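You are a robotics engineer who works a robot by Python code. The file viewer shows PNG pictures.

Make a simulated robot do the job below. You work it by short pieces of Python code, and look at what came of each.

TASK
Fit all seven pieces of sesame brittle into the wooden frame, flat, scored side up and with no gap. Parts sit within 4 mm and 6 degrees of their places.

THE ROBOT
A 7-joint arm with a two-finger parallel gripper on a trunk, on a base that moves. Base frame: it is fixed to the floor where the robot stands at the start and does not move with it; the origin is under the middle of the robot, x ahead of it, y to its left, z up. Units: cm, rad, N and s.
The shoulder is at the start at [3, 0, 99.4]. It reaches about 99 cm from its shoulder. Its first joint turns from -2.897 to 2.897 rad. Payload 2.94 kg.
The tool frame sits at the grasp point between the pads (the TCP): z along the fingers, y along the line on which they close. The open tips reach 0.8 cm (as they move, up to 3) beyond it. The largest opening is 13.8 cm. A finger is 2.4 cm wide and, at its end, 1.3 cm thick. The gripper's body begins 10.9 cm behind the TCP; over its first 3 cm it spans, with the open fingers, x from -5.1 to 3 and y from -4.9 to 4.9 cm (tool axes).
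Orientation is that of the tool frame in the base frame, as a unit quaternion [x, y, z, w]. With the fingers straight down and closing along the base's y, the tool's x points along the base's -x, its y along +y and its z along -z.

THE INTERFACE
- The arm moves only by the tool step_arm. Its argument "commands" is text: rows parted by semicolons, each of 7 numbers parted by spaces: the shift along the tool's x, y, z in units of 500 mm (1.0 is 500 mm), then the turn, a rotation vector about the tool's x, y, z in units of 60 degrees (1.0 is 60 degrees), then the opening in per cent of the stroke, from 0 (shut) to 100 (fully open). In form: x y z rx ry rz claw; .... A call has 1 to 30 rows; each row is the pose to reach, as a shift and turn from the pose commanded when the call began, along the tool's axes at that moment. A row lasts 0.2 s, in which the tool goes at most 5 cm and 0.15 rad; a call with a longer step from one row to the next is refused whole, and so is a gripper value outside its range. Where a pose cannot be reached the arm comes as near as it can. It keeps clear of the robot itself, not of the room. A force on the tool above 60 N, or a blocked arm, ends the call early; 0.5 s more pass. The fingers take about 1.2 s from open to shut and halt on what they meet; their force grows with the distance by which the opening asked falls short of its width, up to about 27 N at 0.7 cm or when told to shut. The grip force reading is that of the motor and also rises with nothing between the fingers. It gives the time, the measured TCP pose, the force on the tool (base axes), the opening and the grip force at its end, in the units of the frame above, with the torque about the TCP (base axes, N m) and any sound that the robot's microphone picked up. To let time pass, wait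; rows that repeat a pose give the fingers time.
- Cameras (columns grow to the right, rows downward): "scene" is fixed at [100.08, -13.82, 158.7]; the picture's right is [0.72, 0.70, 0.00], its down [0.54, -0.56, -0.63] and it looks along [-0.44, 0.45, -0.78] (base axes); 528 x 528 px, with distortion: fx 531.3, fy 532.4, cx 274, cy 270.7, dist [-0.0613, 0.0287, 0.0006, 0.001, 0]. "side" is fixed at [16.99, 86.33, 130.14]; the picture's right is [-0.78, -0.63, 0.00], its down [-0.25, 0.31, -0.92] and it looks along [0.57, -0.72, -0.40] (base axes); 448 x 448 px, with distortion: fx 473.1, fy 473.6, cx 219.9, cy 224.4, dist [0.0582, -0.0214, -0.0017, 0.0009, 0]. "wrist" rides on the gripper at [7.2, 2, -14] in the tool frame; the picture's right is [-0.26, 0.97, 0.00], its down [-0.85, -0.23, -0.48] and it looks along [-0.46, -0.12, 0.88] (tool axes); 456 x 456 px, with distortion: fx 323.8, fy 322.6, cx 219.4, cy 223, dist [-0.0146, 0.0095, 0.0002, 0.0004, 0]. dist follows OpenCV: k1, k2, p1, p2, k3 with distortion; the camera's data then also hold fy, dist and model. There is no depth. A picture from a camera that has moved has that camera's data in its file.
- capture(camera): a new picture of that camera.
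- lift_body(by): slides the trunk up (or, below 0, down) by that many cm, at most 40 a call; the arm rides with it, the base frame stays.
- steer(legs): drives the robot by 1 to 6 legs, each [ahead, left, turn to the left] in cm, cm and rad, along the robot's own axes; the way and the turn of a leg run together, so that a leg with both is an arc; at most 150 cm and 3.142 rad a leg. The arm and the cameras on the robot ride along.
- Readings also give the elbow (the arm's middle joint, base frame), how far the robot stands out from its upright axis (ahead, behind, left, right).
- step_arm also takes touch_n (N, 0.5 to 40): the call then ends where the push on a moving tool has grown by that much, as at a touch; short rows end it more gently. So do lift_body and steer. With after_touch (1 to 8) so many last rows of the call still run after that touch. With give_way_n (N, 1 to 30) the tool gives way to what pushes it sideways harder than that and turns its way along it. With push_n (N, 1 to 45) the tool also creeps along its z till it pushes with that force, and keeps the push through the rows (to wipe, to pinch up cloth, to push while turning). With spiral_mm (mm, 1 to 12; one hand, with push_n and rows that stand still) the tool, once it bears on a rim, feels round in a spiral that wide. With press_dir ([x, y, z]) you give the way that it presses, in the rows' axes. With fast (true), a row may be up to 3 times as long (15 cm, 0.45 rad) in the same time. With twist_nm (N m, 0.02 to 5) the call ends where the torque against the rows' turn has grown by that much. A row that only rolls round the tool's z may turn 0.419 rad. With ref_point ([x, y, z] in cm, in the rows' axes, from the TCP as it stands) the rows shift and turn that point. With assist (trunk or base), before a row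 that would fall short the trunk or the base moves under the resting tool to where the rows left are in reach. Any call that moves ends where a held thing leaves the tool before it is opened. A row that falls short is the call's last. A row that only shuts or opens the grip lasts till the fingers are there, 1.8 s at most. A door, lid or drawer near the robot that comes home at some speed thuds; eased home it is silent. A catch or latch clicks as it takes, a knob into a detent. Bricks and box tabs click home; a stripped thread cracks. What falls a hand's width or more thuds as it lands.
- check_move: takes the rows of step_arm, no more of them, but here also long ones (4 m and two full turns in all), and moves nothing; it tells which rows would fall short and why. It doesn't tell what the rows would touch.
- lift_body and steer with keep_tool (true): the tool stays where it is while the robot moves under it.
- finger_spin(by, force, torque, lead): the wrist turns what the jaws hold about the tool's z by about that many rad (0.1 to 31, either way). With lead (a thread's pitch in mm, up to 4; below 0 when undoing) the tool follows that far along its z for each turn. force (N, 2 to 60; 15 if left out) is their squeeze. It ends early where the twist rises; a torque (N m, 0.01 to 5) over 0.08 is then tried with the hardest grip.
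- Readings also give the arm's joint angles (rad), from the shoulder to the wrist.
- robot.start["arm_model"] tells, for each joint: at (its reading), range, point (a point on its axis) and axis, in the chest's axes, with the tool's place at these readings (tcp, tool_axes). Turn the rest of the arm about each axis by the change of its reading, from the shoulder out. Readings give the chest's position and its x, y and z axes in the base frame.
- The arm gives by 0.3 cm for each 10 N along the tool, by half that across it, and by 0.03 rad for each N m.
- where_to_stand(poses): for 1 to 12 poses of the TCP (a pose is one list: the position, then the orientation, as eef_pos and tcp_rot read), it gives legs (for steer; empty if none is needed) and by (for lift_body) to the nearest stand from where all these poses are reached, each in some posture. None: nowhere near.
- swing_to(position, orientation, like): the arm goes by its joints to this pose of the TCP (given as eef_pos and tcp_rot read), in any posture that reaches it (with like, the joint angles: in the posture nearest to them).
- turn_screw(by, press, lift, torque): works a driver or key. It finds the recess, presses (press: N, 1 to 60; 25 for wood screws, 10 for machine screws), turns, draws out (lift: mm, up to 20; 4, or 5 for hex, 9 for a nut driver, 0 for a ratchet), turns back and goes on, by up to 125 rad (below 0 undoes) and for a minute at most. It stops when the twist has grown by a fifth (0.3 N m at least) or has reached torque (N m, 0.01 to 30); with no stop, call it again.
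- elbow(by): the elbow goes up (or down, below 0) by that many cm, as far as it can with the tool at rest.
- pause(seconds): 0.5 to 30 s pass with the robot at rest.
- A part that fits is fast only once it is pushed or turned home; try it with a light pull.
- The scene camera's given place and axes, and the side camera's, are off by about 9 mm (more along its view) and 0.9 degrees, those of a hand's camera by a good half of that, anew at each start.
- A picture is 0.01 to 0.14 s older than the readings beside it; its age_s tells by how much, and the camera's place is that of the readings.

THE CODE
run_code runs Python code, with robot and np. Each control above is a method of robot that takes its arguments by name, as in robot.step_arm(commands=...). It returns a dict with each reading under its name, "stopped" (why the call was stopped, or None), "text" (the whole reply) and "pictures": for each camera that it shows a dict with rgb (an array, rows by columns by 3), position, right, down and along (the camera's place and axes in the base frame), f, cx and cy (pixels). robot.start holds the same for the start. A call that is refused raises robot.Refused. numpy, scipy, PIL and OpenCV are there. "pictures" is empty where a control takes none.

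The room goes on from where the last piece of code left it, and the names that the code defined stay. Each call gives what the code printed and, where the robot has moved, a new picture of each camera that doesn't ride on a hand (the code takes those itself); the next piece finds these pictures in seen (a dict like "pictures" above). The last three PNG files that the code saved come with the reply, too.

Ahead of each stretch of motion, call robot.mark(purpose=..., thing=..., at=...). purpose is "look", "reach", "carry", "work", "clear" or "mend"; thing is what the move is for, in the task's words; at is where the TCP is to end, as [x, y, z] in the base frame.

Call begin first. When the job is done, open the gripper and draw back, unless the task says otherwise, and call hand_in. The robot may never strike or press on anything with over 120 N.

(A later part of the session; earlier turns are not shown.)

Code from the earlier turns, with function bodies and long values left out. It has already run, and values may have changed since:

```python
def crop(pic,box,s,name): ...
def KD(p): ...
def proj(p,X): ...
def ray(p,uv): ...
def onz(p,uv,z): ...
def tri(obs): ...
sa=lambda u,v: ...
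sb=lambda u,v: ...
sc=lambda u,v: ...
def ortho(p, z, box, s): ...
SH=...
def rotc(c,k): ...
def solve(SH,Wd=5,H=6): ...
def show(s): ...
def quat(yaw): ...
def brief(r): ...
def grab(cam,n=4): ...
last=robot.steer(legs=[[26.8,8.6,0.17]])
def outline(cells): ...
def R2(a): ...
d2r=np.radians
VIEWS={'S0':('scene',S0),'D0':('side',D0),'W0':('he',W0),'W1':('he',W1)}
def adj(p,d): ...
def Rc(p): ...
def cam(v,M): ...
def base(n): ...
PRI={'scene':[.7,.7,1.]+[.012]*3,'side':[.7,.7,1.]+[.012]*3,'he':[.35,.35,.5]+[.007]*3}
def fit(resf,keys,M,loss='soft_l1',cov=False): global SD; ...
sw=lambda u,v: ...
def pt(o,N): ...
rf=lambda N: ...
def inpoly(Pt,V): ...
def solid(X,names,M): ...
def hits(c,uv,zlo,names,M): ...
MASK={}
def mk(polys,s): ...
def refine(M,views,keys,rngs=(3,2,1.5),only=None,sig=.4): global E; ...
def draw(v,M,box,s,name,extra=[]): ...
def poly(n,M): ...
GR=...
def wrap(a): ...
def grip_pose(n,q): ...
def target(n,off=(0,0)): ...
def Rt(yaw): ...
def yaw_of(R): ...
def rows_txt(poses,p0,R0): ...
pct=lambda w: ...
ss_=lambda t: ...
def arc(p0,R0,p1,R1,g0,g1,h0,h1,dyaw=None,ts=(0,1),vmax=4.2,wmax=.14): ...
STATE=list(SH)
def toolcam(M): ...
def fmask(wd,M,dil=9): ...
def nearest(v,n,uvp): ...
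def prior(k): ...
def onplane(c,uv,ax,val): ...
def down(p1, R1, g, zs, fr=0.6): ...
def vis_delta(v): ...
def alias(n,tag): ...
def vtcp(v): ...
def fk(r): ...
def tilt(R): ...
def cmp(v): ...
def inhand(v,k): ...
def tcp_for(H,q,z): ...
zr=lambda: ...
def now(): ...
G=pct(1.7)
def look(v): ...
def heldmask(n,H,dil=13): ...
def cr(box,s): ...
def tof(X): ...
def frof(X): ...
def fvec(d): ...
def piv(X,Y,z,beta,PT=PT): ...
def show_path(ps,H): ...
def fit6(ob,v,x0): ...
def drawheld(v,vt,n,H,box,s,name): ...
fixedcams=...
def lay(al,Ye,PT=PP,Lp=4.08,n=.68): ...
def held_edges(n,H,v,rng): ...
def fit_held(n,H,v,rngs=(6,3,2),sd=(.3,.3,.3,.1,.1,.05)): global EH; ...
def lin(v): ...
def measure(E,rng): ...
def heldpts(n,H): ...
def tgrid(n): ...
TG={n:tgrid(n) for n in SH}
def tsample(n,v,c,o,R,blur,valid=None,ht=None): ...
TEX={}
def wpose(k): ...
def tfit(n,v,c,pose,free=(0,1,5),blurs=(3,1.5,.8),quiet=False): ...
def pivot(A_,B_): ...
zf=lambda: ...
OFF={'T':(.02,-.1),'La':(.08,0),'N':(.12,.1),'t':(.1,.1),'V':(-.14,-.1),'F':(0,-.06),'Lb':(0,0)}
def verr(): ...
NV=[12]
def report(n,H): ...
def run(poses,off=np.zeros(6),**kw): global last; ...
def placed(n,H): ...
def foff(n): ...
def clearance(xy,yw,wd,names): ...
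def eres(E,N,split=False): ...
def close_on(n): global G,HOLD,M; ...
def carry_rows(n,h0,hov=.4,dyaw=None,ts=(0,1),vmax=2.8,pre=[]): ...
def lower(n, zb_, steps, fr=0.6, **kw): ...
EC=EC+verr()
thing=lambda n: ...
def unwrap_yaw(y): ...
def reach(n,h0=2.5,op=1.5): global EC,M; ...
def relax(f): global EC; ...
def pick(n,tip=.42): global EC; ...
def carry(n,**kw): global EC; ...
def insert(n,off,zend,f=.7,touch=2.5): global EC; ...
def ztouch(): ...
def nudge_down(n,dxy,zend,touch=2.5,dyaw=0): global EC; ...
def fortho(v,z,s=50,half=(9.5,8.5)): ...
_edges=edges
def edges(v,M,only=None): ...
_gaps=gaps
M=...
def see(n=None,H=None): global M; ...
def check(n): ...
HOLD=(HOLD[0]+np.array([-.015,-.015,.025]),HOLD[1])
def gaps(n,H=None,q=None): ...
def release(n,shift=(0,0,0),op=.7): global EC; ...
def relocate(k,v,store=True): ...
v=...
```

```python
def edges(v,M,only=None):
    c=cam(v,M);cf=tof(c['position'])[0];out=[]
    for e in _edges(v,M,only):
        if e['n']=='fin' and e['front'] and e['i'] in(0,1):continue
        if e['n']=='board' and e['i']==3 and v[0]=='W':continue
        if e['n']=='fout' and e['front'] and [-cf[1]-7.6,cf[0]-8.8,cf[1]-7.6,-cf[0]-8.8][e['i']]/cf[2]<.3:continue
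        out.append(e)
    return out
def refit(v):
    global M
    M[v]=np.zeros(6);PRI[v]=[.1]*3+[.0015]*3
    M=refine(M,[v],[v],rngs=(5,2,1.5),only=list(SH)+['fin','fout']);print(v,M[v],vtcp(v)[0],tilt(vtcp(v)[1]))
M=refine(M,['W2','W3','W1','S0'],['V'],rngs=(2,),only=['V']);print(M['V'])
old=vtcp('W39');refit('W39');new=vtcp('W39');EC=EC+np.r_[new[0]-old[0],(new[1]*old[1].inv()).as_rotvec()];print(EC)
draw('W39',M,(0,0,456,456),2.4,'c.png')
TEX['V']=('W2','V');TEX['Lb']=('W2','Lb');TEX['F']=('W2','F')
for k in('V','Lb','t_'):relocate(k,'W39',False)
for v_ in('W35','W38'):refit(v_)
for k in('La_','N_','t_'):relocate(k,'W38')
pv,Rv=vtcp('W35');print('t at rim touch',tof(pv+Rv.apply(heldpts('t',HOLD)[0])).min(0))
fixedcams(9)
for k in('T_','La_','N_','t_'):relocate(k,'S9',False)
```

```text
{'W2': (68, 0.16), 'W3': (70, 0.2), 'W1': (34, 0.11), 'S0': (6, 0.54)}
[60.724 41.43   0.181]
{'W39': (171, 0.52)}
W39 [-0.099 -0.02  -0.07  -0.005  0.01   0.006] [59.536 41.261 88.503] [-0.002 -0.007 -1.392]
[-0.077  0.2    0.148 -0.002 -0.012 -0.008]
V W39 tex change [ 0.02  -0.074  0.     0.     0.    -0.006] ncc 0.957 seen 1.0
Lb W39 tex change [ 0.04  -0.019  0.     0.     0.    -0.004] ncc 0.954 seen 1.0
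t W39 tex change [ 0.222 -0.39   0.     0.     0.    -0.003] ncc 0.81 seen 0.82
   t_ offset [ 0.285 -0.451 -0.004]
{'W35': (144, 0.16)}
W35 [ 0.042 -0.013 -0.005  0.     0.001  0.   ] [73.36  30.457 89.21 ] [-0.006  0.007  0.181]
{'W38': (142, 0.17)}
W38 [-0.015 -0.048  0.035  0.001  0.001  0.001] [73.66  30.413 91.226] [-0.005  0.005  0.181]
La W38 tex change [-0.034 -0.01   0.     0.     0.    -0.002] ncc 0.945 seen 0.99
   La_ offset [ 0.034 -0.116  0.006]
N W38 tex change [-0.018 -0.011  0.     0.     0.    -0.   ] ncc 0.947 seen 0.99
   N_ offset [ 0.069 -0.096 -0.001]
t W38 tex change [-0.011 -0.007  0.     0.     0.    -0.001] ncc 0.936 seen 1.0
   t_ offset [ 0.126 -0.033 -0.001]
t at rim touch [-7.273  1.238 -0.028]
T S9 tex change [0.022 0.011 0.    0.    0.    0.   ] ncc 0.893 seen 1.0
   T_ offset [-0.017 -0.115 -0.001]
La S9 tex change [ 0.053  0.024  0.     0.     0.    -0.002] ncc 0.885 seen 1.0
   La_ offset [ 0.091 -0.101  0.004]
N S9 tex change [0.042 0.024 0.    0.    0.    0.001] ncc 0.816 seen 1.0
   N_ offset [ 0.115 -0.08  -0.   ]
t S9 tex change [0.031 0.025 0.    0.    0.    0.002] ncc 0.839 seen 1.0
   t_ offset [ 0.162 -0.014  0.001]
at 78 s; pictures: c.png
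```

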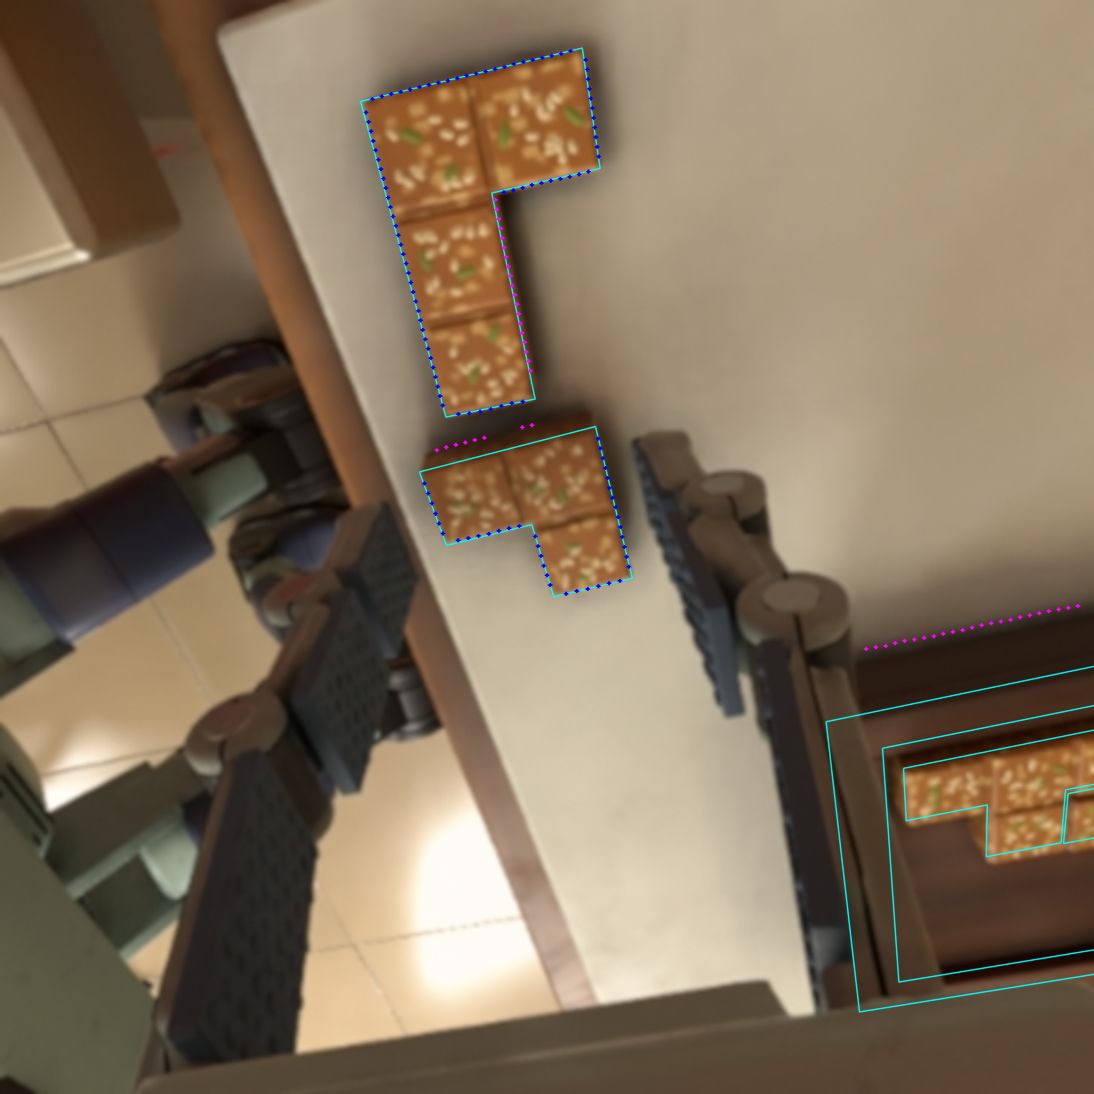

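```python
_edges2=edges
def edges(v,M,only=None): return [e for e in _edges2(v,M,only) if not(v[0]=='W' and e['n']=='fout' and e['front'])]
old=vtcp('W39');refit('W39');new=vtcp('W39');EC=EC+np.r_[new[0]-old[0],(new[1]*old[1].inv()).as_rotvec()];print(EC)
for k in('V','Lb','t_'):relocate(k,'W39',False)
M=refine(M,['W2','W3','W4','W1','W39'],['V','Lb','W39','W4'],rngs=(2,1.5),only=['V','Lb','F']);print(M['V'],M['Lb'],M['W39'])
for k in('V','Lb','t_'):relocate(k,'W39',False)
cmp('W39')
draw('W39',M,(120,0,456,400),2.8,'c.png')
```

```text
{'W39': (148, 0.29)}
W39 [ 0.082  0.018  0.016 -0.001  0.002 -0.002] [59.586 41.238 88.415] [ 0.003  0.003 -1.389]
[-0.027  0.176  0.06   0.003 -0.002 -0.006]
V W39 tex change [ 0.03  -0.027  0.     0.     0.    -0.   ] ncc 0.963 seen 1.0
Lb W39 tex change [ 0.032 -0.017  0.     0.     0.    -0.001] ncc 0.956 seen 1.0
t W39 tex change [ 0.073 -0.032  0.     0.     0.     0.001] ncc 0.881 seen 0.81
   t_ offset [ 0.193 -0.078 -0.   ]
{'W2': (196, 0.13), 'W3': (200, 0.16), 'W4': (191, 0.17), 'W1': (73, 0.17), 'W39': (148, 0.27)}
[60.725 41.431  0.181] [58.345 49.357  0.119] [ 0.07   0.009  0.017 -0.001  0.002 -0.001]
V W39 tex change [ 0.028 -0.029  0.     0.     0.    -0.001] ncc 0.963 seen 1.0
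Lb W39 tex change [ 0.035 -0.018  0.     0.     0.    -0.001] ncc 0.956 seen 1.0
t W39 tex change [ 0.075 -0.06   0.     0.     0.     0.   ] ncc 0.88 seen 0.81
   t_ offset [ 0.189 -0.105 -0.001]
W39 vis [59.581 41.238 88.414] [ 0.002  0.003 -1.39 ] | read-vis [ 0.099 -0.128 -0.094] [0.    0.001 0.   ] | fk-vis [ 0.043 -0.098  0.117] [-0.001  0.002  0.001]
at 78 s; pictures: c.png
```

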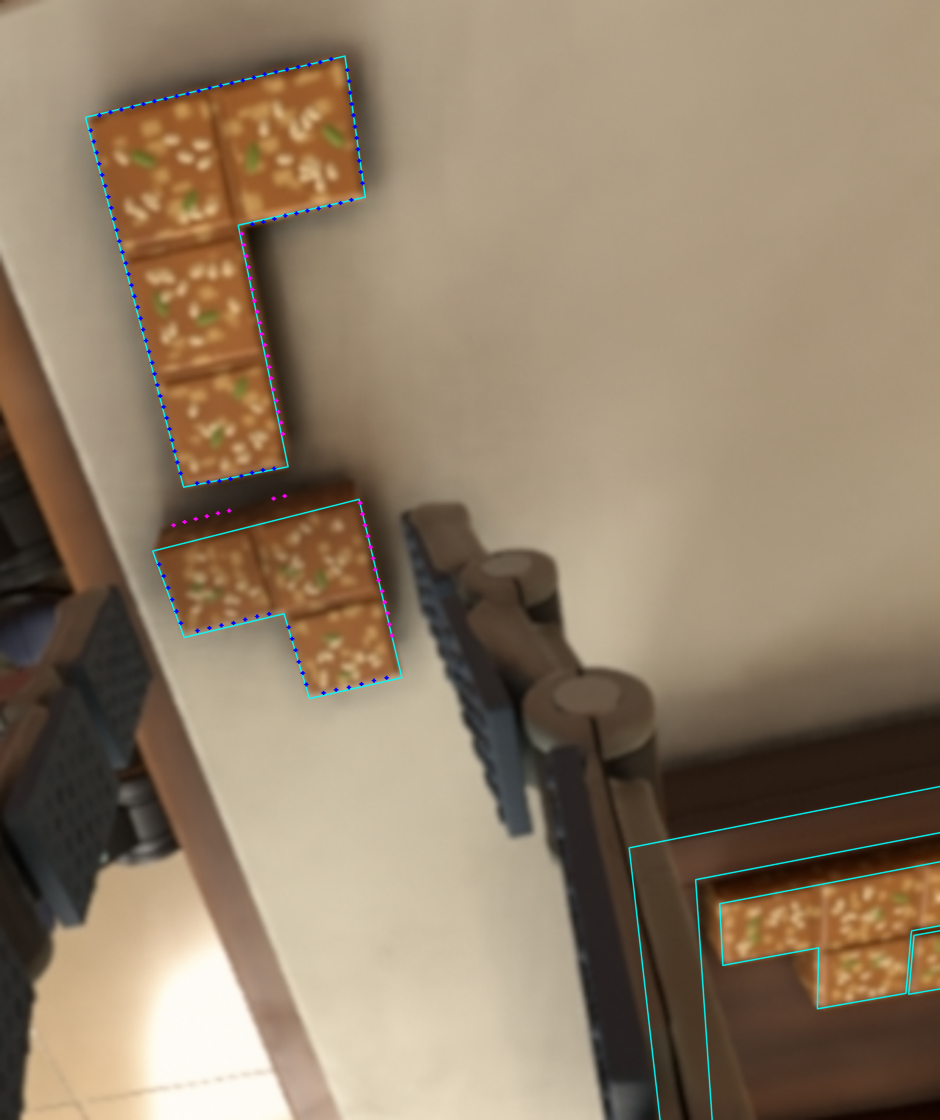

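```python
def see(n=None,H=None):
    global M
    NV[0]+=1;v='W%d'%NV[0];look(v)
    if n:MASK[v]|=heldmask(n,H)
    PRI[v]=[.1]*3+[.0015]*3
    try:M=refine(M,[v],[v],rngs=(5,2,1.5),only=list(SH)+['fin','fout'])
    except Exception as ex:print('no edges',ex)
    print(v,'tcp',now()[0],tilt(now()[1]),'err',verr(),'fit',M[v]);return v
def carry_rows(n,h0,hov=.4,dyaw=None,ts=(0,1),vmax=2.8,pre=[]):
    zt=zf()+M['pc'][2];p1,R1=tcp_for(HOLD,target(n,OFF[n]),zt+hov);p0,R0=now()
    if abs(dyaw)>2.8:pre=[.5,2.0];vmax=4
    ps=[(p0+[0,0,z],R0,G) for z in pre]
    ps+=arc(ps[-1][0],R0,p1+[0,0,1.0],R1,G,G,h0+(2 if abs(dyaw)>2.8 else 0),2.2,dyaw=dyaw,ts=ts,vmax=vmax,wmax=.146)
    return ps+[(p1+[0,0,.35],R1,G),(p1,R1,G)]
NEU=np.array([.08,.03,.05,0,0,-.003]);OFF['V']=(.1,.1)
v=pick('V')
p1,R1=tcp_for(HOLD,target('V',OFF['V']),zf());p0,R0=now()
ps=carry_rows('V',3.5,dyaw=unwrap_yaw(yaw_of(R1))-unwrap_yaw(yaw_of(R0)));print(len(ps),max((a_[1].inv()*b_[1]).magnitude() for a_,b_ in zip(ps,ps[1:])))
print(np.array([tof(p[0])[0] for p in ps])[::2])
if len(ps)<=30:
    v=carry('V');draw(v,M,(0,0,456,456),2.4,'c.png')
```

```text
rows 4 stop None t 79.4 pos [59.53, 40.93, 86.39] F [-0.1, -0.7, -0.2] None Tq [0.05, -0.01, 0.0] w 5.99 0.1 q [-0.511, 0.286, 0.091, 1.967, -0.028, 0.894, 2.176]
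{'W40': (173, 0.26)}
W40 tcp [59.489 41.078 86.449] [ 0.002  0.006 -1.388] err [-0.1    0.098 -0.015  0.002  0.006  0.002] fit [ 0.056 -0.04  -0.035 -0.     0.001  0.001]
{(-1, 'Lb'): 2.25, (-1, 'V'): 0.74, (1, 'Lb'): 2.17, (1, 'V'): 0.58}
rows 1 stop None t 80.4 pos [59.54, 40.93, 86.4] F [1.1, -0.5, 0.7] [0.12, 0.21, 0.23] Tq [0.03, -0.02, -0.01] w 4.7 18.1 q [-0.511, 0.286, 0.091, 1.967, -0.028, 0.892, 2.176]
{'W41': (124, 0.24)}
W41 tcp [59.487 41.054 86.387] [ 0.004  0.006 -1.387] err [-0.002 -0.024 -0.062  0.002 -0.     0.   ] fit [ 0.041 -0.025  0.04   0.001  0.001  0.   ]
V W41 tex change [-0.065 -0.016  0.     0.     0.     0.001] ncc 0.936 seen 0.97
hold [0.126 1.235 3.312]
V W41 tex change [-0.045 -0.009  0.083  0.009 -0.006  0.001] ncc 0.938 seen 0.97
28 0.1454036415595226
[[-15.7    16.54    1.133]
 [-15.588  16.327   3.549]
 [-14.79   14.799   5.011]
 [-13.77   12.848   5.834]
 [-12.751  10.897   6.331]
 [-11.731   8.946   6.655]
 [-10.712   6.996   6.859]
 [ -9.693   5.045   6.967]
 [ -8.673   3.094   6.991]
 [ -7.654   1.144   6.928]
 [ -6.634  -0.807   6.762]
 [ -5.615  -2.758   6.437]
 [ -4.816  -4.286   5.856]
 [ -4.677  -4.552   4.792]]
Traceback (most recent call last):
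  File "code52", line 22, in <module>
    v=carry('V');draw(v,M,(0,0,456,456),2.4,'c.png')
  File "code40", line 18, in carry
    assert 'every row' in ck,ck
           ^^^^^^^^^^^^^^^^^
AssertionError: would fall short: row 26, 27, 28 (row 26: joint 6, 7 at its end (1 is at the shoulder); short by 0.2 cm and 0.75 rad; another posture of the arm reaches the last pose; with assist the robot looks for a place from which the rows are in reach)
at 80 s; pictures: scene, side
```

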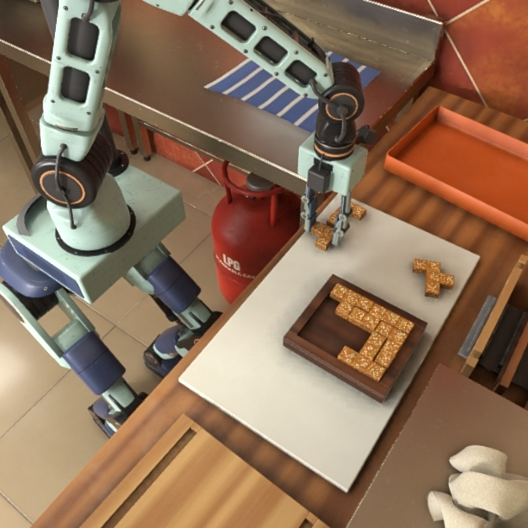

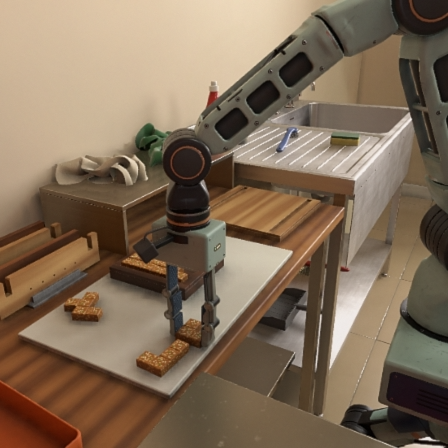

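```python
def rows_txt(poses,p0,R0):
    o=[];pr=np.zeros(3)
    for p,R,g in poses:
        d=R0.inv().apply(np.array(p)-p0)/50;rv=(R0.inv()*R).as_rotvec()
        if np.linalg.norm(rv-pr)>3:rv=rv-2*np.pi*rv/np.linalg.norm(rv)
        pr=rv;o.append(' '.join('%.6f'%a_ for a_ in np.r_[d,rv/d2r(60)])+' %.2f'%g)
    return '; '.join(o)
print(rows_txt(ps,p0,R0).split(';')[-5:])
v=carry('V');draw(v,M,(0,0,456,456),2.4,'c.png')
```

```text
[' -0.403813 0.211083 -0.113614 0.014190 -0.013669 -2.879045 29.67', ' -0.415869 0.217406 -0.107541 0.014612 -0.014075 -2.964668 29.67', ' -0.421226 0.220227 -0.099305 0.014799 -0.014255 -3.002518 29.67', ' -0.421290 0.220289 -0.086305 0.014799 -0.014255 -3.002518 29.67', ' -0.421324 0.220322 -0.079305 0.014799 -0.014255 -3.002518 29.67']
rows 28 stop None t 86.3 pos [74.16, 22.22, 90.16] F [-1.2, 0.3, -1.1] None Tq [-0.01, 0.03, 0.03] w 4.7 18.0 q [0.183, 0.337, 0.302, 1.787, -0.117, 1.028, -1.421]
{'W42': (60, 0.07)}
W42 tcp [74.152 22.119 90.2  ] [-0.003 -0.006  1.754] err [-0.029 -0.215  0.004  0.001 -0.    -0.003] fit [ 0.054 -0.061 -0.03   0.001 -0.001 -0.   ]
V W42 tex change [-0.006  0.013  0.067  0.    -0.001 -0.001] ncc 0.849 seen 0.97
T W42 tex change [ 0.002 -0.023  0.     0.     0.     0.001] ncc 0.97 seen 0.64
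   T_ offset [-0.043 -0.145 -0.   ]
t W42 tex change [ 0.018  0.006  0.     0.     0.    -0.001] ncc 0.943 seen 0.92
   t_ offset [ 0.145 -0.03  -0.002]
V offset from nominal [ 0.036 -0.101  1.77 ] want (0.1, 0.1) turn [ 0.001 -0.    -0.003]
{'-Xfin': 0.13, '-Yfin': -0.01}
EC [ 0.051 -0.185  0.054  0.001 -0.    -0.006]
at 86 s; pictures: scene, side, c.png
```

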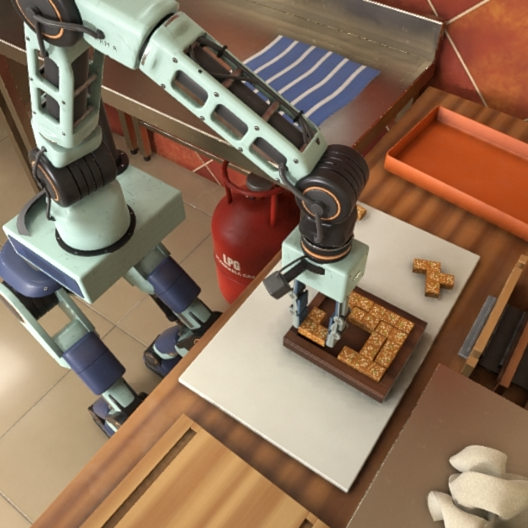

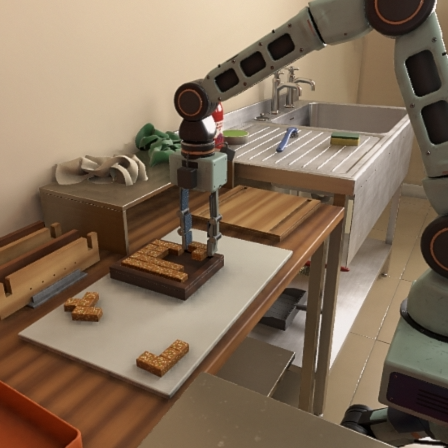

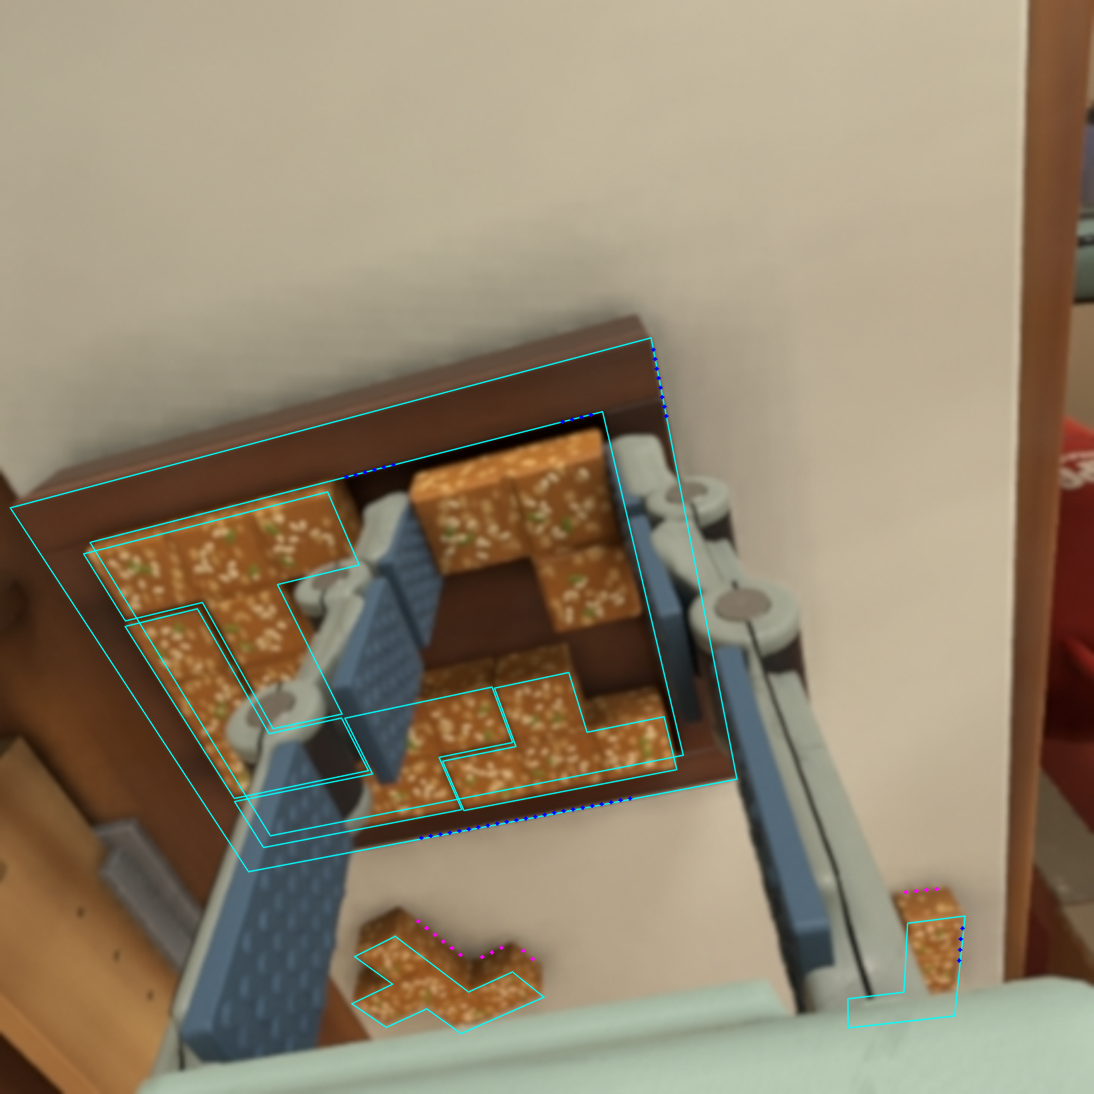

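```python
HOLD=(HOLD[0]+np.array([0,0,.035]),HOLD[1]);print(ztouch())
v=insert('V',(.08,.05),ztouch()+.06,f=.3)
d,_=report('V',HOLD)
if d[2]<.55:
    p0,R0=now();p=p0+fvec([-.17-d[0],-.19-d[1],.03 if last['stopped'] else 0])
    run([((p+p0)/2,R0,G),(p,R0,G)]);v=check('V');EC=EC+verr()
draw(v,M,(0,100,340,400),3.4,'c.png')
```

```text
0.39345132048321607
rows 6 stop None t 87.8 pos [74.15, 22.34, 88.88] F [0.0, -0.1, -1.0] None Tq [-0.01, 0.0, -0.03] w 4.7 18.4 q [0.178, 0.356, 0.3, 1.801, -0.126, 0.997, -1.419]
{'W43': (47, 0.06)}
W43 tcp [74.223 22.256 88.876] [-0.003 -0.007  1.761] err [ 0.053 -0.025 -0.044  0.001 -0.001  0.005] fit [ 0.023 -0.104 -0.029  0.     0.001  0.   ]
V W43 tex change [-0.005  0.013  0.029 -0.001 -0.001 -0.001] ncc 0.85 seen 0.97
T W43 tex change [ 0.01  -0.004  0.     0.     0.    -0.   ] ncc 0.974 seen 0.65
   T_ offset [-0.033 -0.15  -0.   ]
t W43 tex change [ 0.002 -0.006  0.     0.     0.    -0.   ] ncc 0.935 seen 0.91
   t_ offset [ 0.147 -0.036 -0.002]
V offset from nominal [0.128 0.016 0.41 ] want (0.1, 0.1) turn [ 0.    -0.001  0.005]
{'-Xfin': 0.22, '-Yfin': 0.11}
EC [ 0.113 -0.145  0.009  0.001 -0.001 -0.001]
V offset from nominal [0.128 0.016 0.41 ] want (0.1, 0.1) turn [ 0.    -0.001  0.005]
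rows 2 stop None t 88.5 pos [74.06, 22.11, 88.87] F [1.3, 0.7, 2.4] None Tq [0.06, 0.02, -0.04] w 4.7 16.4 q [0.183, 0.351, 0.3, 1.81, -0.122, 0.993, -1.422]
{'W44': (38, 0.07)}
W44 tcp [74.    22.081 88.848] [-0.001 -0.006  1.76 ] err [ 0.032  0.082 -0.027  0.003  0.001 -0.001] fit [ 0.065 -0.028 -0.073  0.    -0.     0.   ]
V W44 tex change [-0.004  0.013  0.028 -0.    -0.001 -0.001] ncc 0.851 seen 0.97
T W44 tex change [-0.019 -0.005  0.     0.     0.     0.   ] ncc 0.972 seen 0.66
   T_ offset [-0.053 -0.151 -0.   ]
t W44 tex change [-0.004 -0.009  0.     0.     0.     0.001] ncc 0.932 seen 0.93
   t_ offset [ 0.141 -0.045 -0.002]
V offset from nominal [-0.124 -0.106  0.384] want (0.1, 0.1) turn [ 0.003 -0.001  0.004]
{'-Xfin': -0.03, '-Yfin': -0.01}
at 89 s; pictures: scene, side, c.png
```

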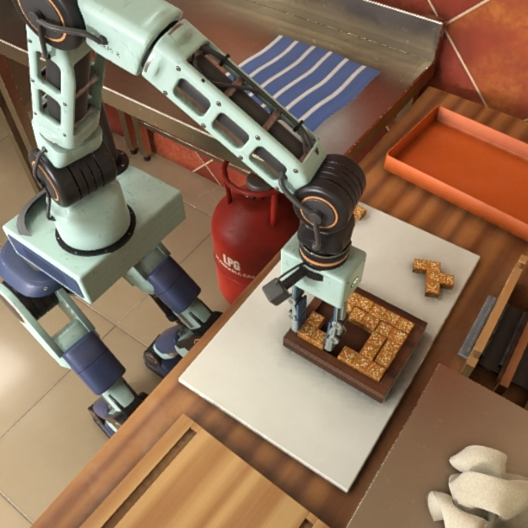

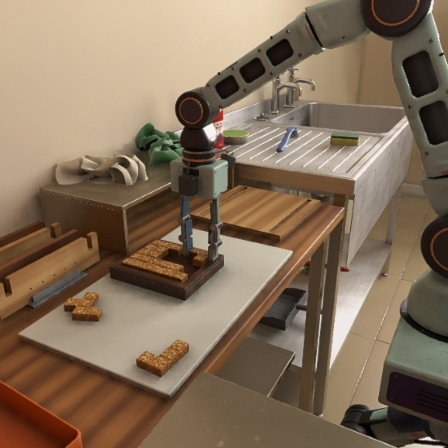

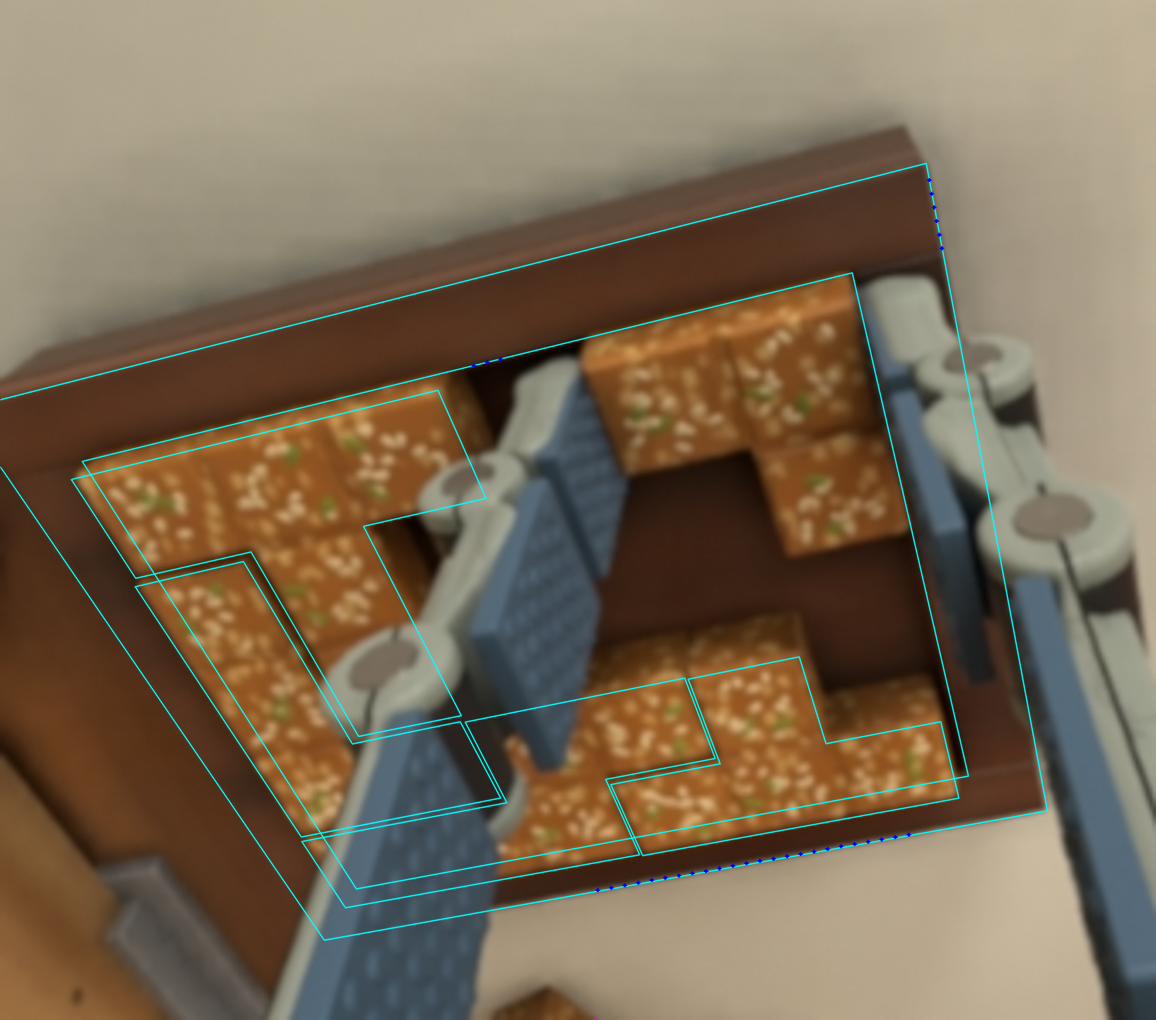

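```python
def release(n,up=0,op=.7):
    global EC
    placed(n,HOLD);p,R0=now();g=pct(GR[n][2]*2.4-.1+op)
    robot.mark(purpose='clear',thing=thing(n),at=[float(q) for q in p+[0,0,2.2]])
    run([(p+[0,0,up],R0,g),(p+[0,0,.7],R0,g),(p+[0,0,2.2],R0,g)])
    v=see();EC=EC+verr()
    for k in STATE:
        if '_' in k:relocate(k,v)
    tfit(n,v,cam(v,M),wpose(n+'_'),range(6));return v
v=release('V',.07);draw(v,M,(0,100,340,400),3.4,'a.png')
if abs(foff('V')[:2]).max()<.25:
    v=reach('F',h0=4);draw(v,M,(0,0,456,456),2.4,'c.png');fixedcams(10)
    for k in STATE:
        if '_' in k:relocate(k,'S10',False)
```

```text
rows 3 stop None t 89.8 pos [73.89, 22.0, 90.97] F [-0.7, -0.1, 0.6] None Tq [-0.03, 0.02, 0.0] w 5.45 0.0 q [0.19, 0.319, 0.305, 1.785, -0.108, 1.047, -1.435]
{'W45': (75, 0.09)}
W45 tcp [73.853 21.955 91.027] [-0.    -0.006  1.76 ] err [-0.147 -0.127 -0.021  0.    -0.    -0.   ] fit [-0.045  0.034  0.058  0.001 -0.    -0.001]
T W45 tex change [-0.006  0.012  0.     0.     0.     0.001] ncc 0.969 seen 0.61
   T_ offset [-0.056 -0.138  0.   ]
t W45 tex change [-0.012  0.01   0.     0.     0.     0.   ] ncc 0.932 seen 1.0
   t_ offset [ 0.132 -0.033 -0.001]
V W45 tex change [ 0.012 -0.013  0.     0.     0.     0.002] ncc 0.859 seen 1.0
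   V_ offset [-0.115 -0.121  0.006]
V W45 tex change [ 0.002  0.042 -0.088 -0.004  0.002  0.   ] ncc 0.861 seen 1.0
rows 9 stop None t 92.1 pos [81.3, 46.68, 88.41] F [0.0, -0.3, -0.2] None Tq [0.01, -0.02, -0.01] w 6.14 0.1 q [-0.237, 0.852, 0.386, 1.011, -0.298, 1.333, -1.388]
{'W46': (68, 0.27)}
W46 tcp [81.295 46.694 88.363] [-0.009  0.001  2.131] err [-0.035  0.029 -0.037 -0.009  0.001 -0.003] fit [ 0.001 -0.023  0.142  0.    -0.001 -0.001]
{'W46': (88, 0.22)}
[80.126 46.285  0.563] EC [-0.037 -0.161 -0.076 -0.004  0.    -0.005]
T S10 tex change [ 0.034  0.03   0.     0.     0.    -0.001] ncc 0.893 seen 1.0
   T_ offset [-0.018 -0.114 -0.001]
La S10 tex change [ 0.054  0.024  0.     0.     0.    -0.002] ncc 0.884 seen 1.0
   La_ offset [ 0.091 -0.102  0.004]
N S10 tex change [0.043 0.026 0.    0.    0.    0.001] ncc 0.822 seen 1.0
   N_ offset [ 0.116 -0.079 -0.   ]
t S10 tex change [0.027 0.026 0.    0.    0.    0.003] ncc 0.839 seen 1.0
   t_ offset [ 0.163 -0.013  0.001]
V S10 tex change [ 0.02   0.029  0.     0.     0.    -0.001] ncc 0.761 seen 1.0
   V_ offset [-0.09  -0.096  0.005]
at 92 s; pictures: scene, side, a.png, c.png
```

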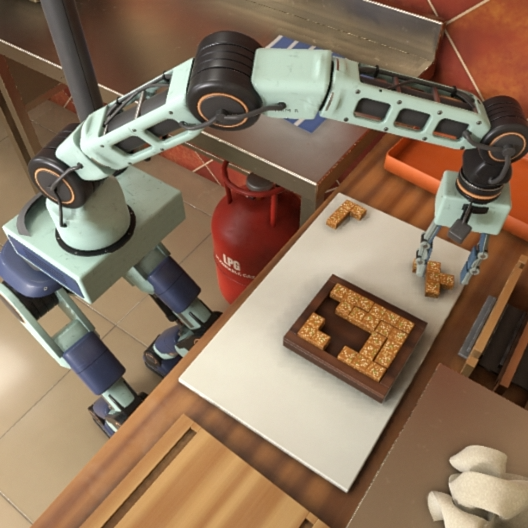

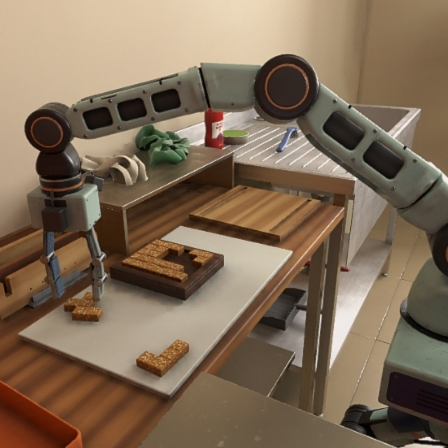

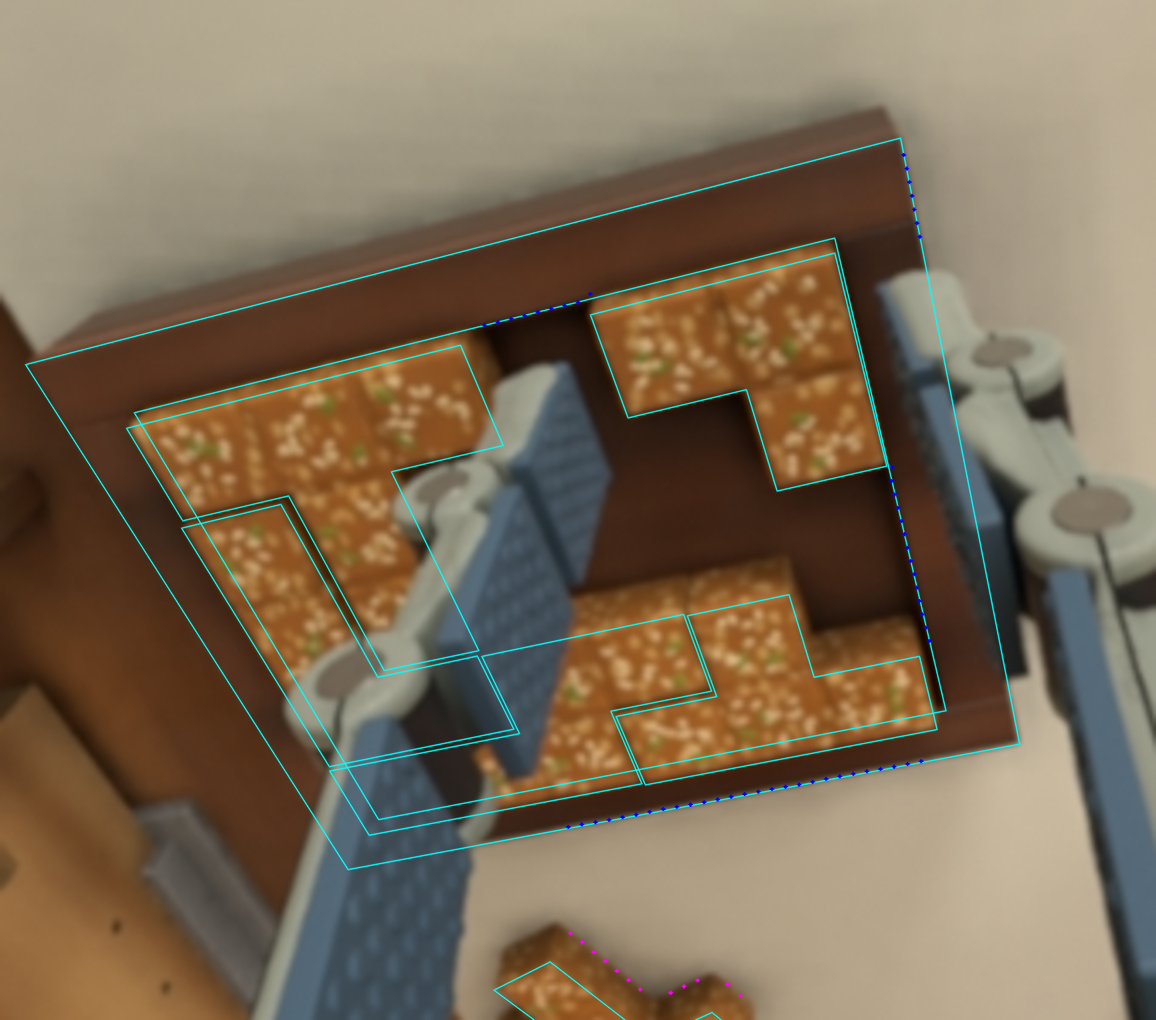

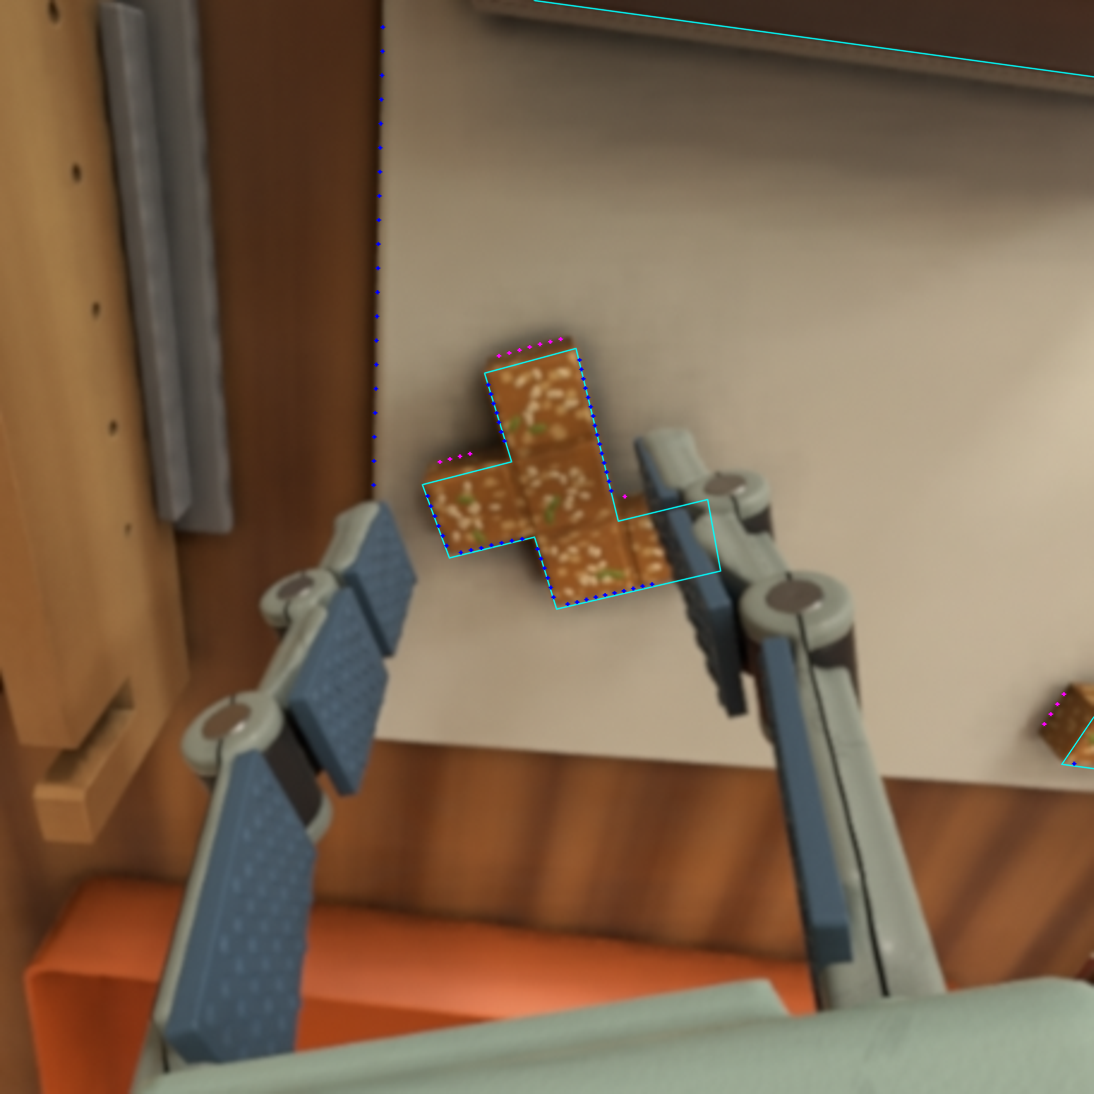

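```python
M=refine(M,['W2','W3','W4','W46'],['F','W46'],rngs=(2,1.5),only=['F','Lb']);print(M['F']);TEX['F']=('W2','F');relocate('F','W46',False)
GR['F']=((.2,-.5),90,2);OFF['F']=(-.08,-.11);NEU=np.array([.03,-.03,.03,0,0,-.003])
print(gaps('F',q=target('F',OFF['F'])))
v=pick('F',.46);crop(VIEWS[v][1],(100,100,330,300),5,'a.png')
v=carry('F');draw(v,M,(0,0,456,456),2.4,'c.png')
```

```text
{'W2': (128, 0.12), 'W3': (137, 0.15), 'W4': (132, 0.14), 'W46': (68, 0.27)}
[80.123 46.329  0.561]
F W46 tex change [-0.011  0.013  0.     0.     0.    -0.001] ncc 0.977 seen 0.87
{'+XT_': 0.12, '+YN_': 0.11, '-XV_': 0.12, '-YT_': 0.13, '-YV_': 0.09, '-Yfin': -0.01}
rows 4 stop None t 93.2 pos [81.56, 46.7, 86.49] F [-0.1, -0.9, 0.2] None Tq [0.02, 0.0, -0.02] w 6.14 0.1 q [-0.223, 0.862, 0.386, 1.045, -0.297, 1.279, -1.391]
{'W47': (64, 0.26)}
W47 tcp [81.557 46.604 86.491] [ 0.007 -0.     2.13 ] err [ 0.164  0.043 -0.013  0.007 -0.    -0.002] fit [-0.002  0.011 -0.063 -0.     0.    -0.   ]
{(-1, 'F'): 0.9, (1, 'F'): 0.54}
rows 1 stop None t 94.2 pos [81.55, 46.7, 86.5] F [-0.6, 0.1, 0.7] [-0.07, 0.06, -0.05] Tq [0.01, -0.04, -0.02] w 4.72 18.3 q [-0.223, 0.862, 0.386, 1.047, -0.295, 1.278, -1.391]
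no edges need at least one array to concatenate
W48 tcp [81.55  46.621 86.443] [ 0.008 -0.001  2.13 ] err [-0.007  0.018 -0.048  0.001 -0.001 -0.   ] fit [0. 0. 0. 0. 0. 0.]
F W48 tex change [ 0.126  0.093  0.     0.     0.    -0.004] ncc 0.945 seen 0.78
hold [-0.501  1.228  3.369]
F W48 tex change [-0.036 -0.008  0.067 -0.005 -0.004 -0.001] ncc 0.947 seen 0.79
rows 21 stop None t 98.9 pos [76.96, 23.58, 90.17] F [-0.4, 0.0, -0.8] None Tq [0.02, 0.03, -0.01] w 4.72 18.4 q [-0.087, 0.403, -0.01, 1.67, 0.002, 1.063, 0.061]
{'W49': (137, 0.07)}
W49 tcp [76.78  23.6   90.115] [-0.    -0.005  0.187] err [-0.08  -0.078 -0.137  0.004  0.002  0.001] fit [ 0.027 -0.049  0.006  0.001 -0.     0.001]
F W49 tex change [-0.013 -0.023  0.025 -0.004 -0.    -0.002] ncc 0.938 seen 0.78
T W49 tex change [-0.039  0.012  0.     0.     0.    -0.003] ncc 0.94 seen 0.59
   T_ offset [-0.092 -0.119 -0.002]
N W49 tex change [-0.009 -0.001  0.     0.     0.    -0.   ] ncc 0.945 seen 0.9
   N_ offset [ 0.06  -0.096 -0.001]
t W49 tex change [-0.014 -0.004  0.     0.     0.     0.   ] ncc 0.947 seen 1.0
   t_ offset [ 0.117 -0.034 -0.001]
V W49 tex change [-0.018  0.013  0.     0.     0.    -0.001] ncc 0.825 seen 0.99
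   V_ offset [-0.13  -0.105  0.005]
F offset from nominal [-0.179 -0.156  1.633] want (-0.08, -0.11) turn [0.004 0.001 0.001]
{'+XT_': 0.18, '+YN_': 0.16, '-XV_': 0.04, '-YT_': 0.06, '-YV_': 0.03, '-Yfin': -0.06}
EC [-0.05  -0.108 -0.107  0.004  0.002 -0.002]
at 99 s; pictures: scene, side, a.png, c.png
```

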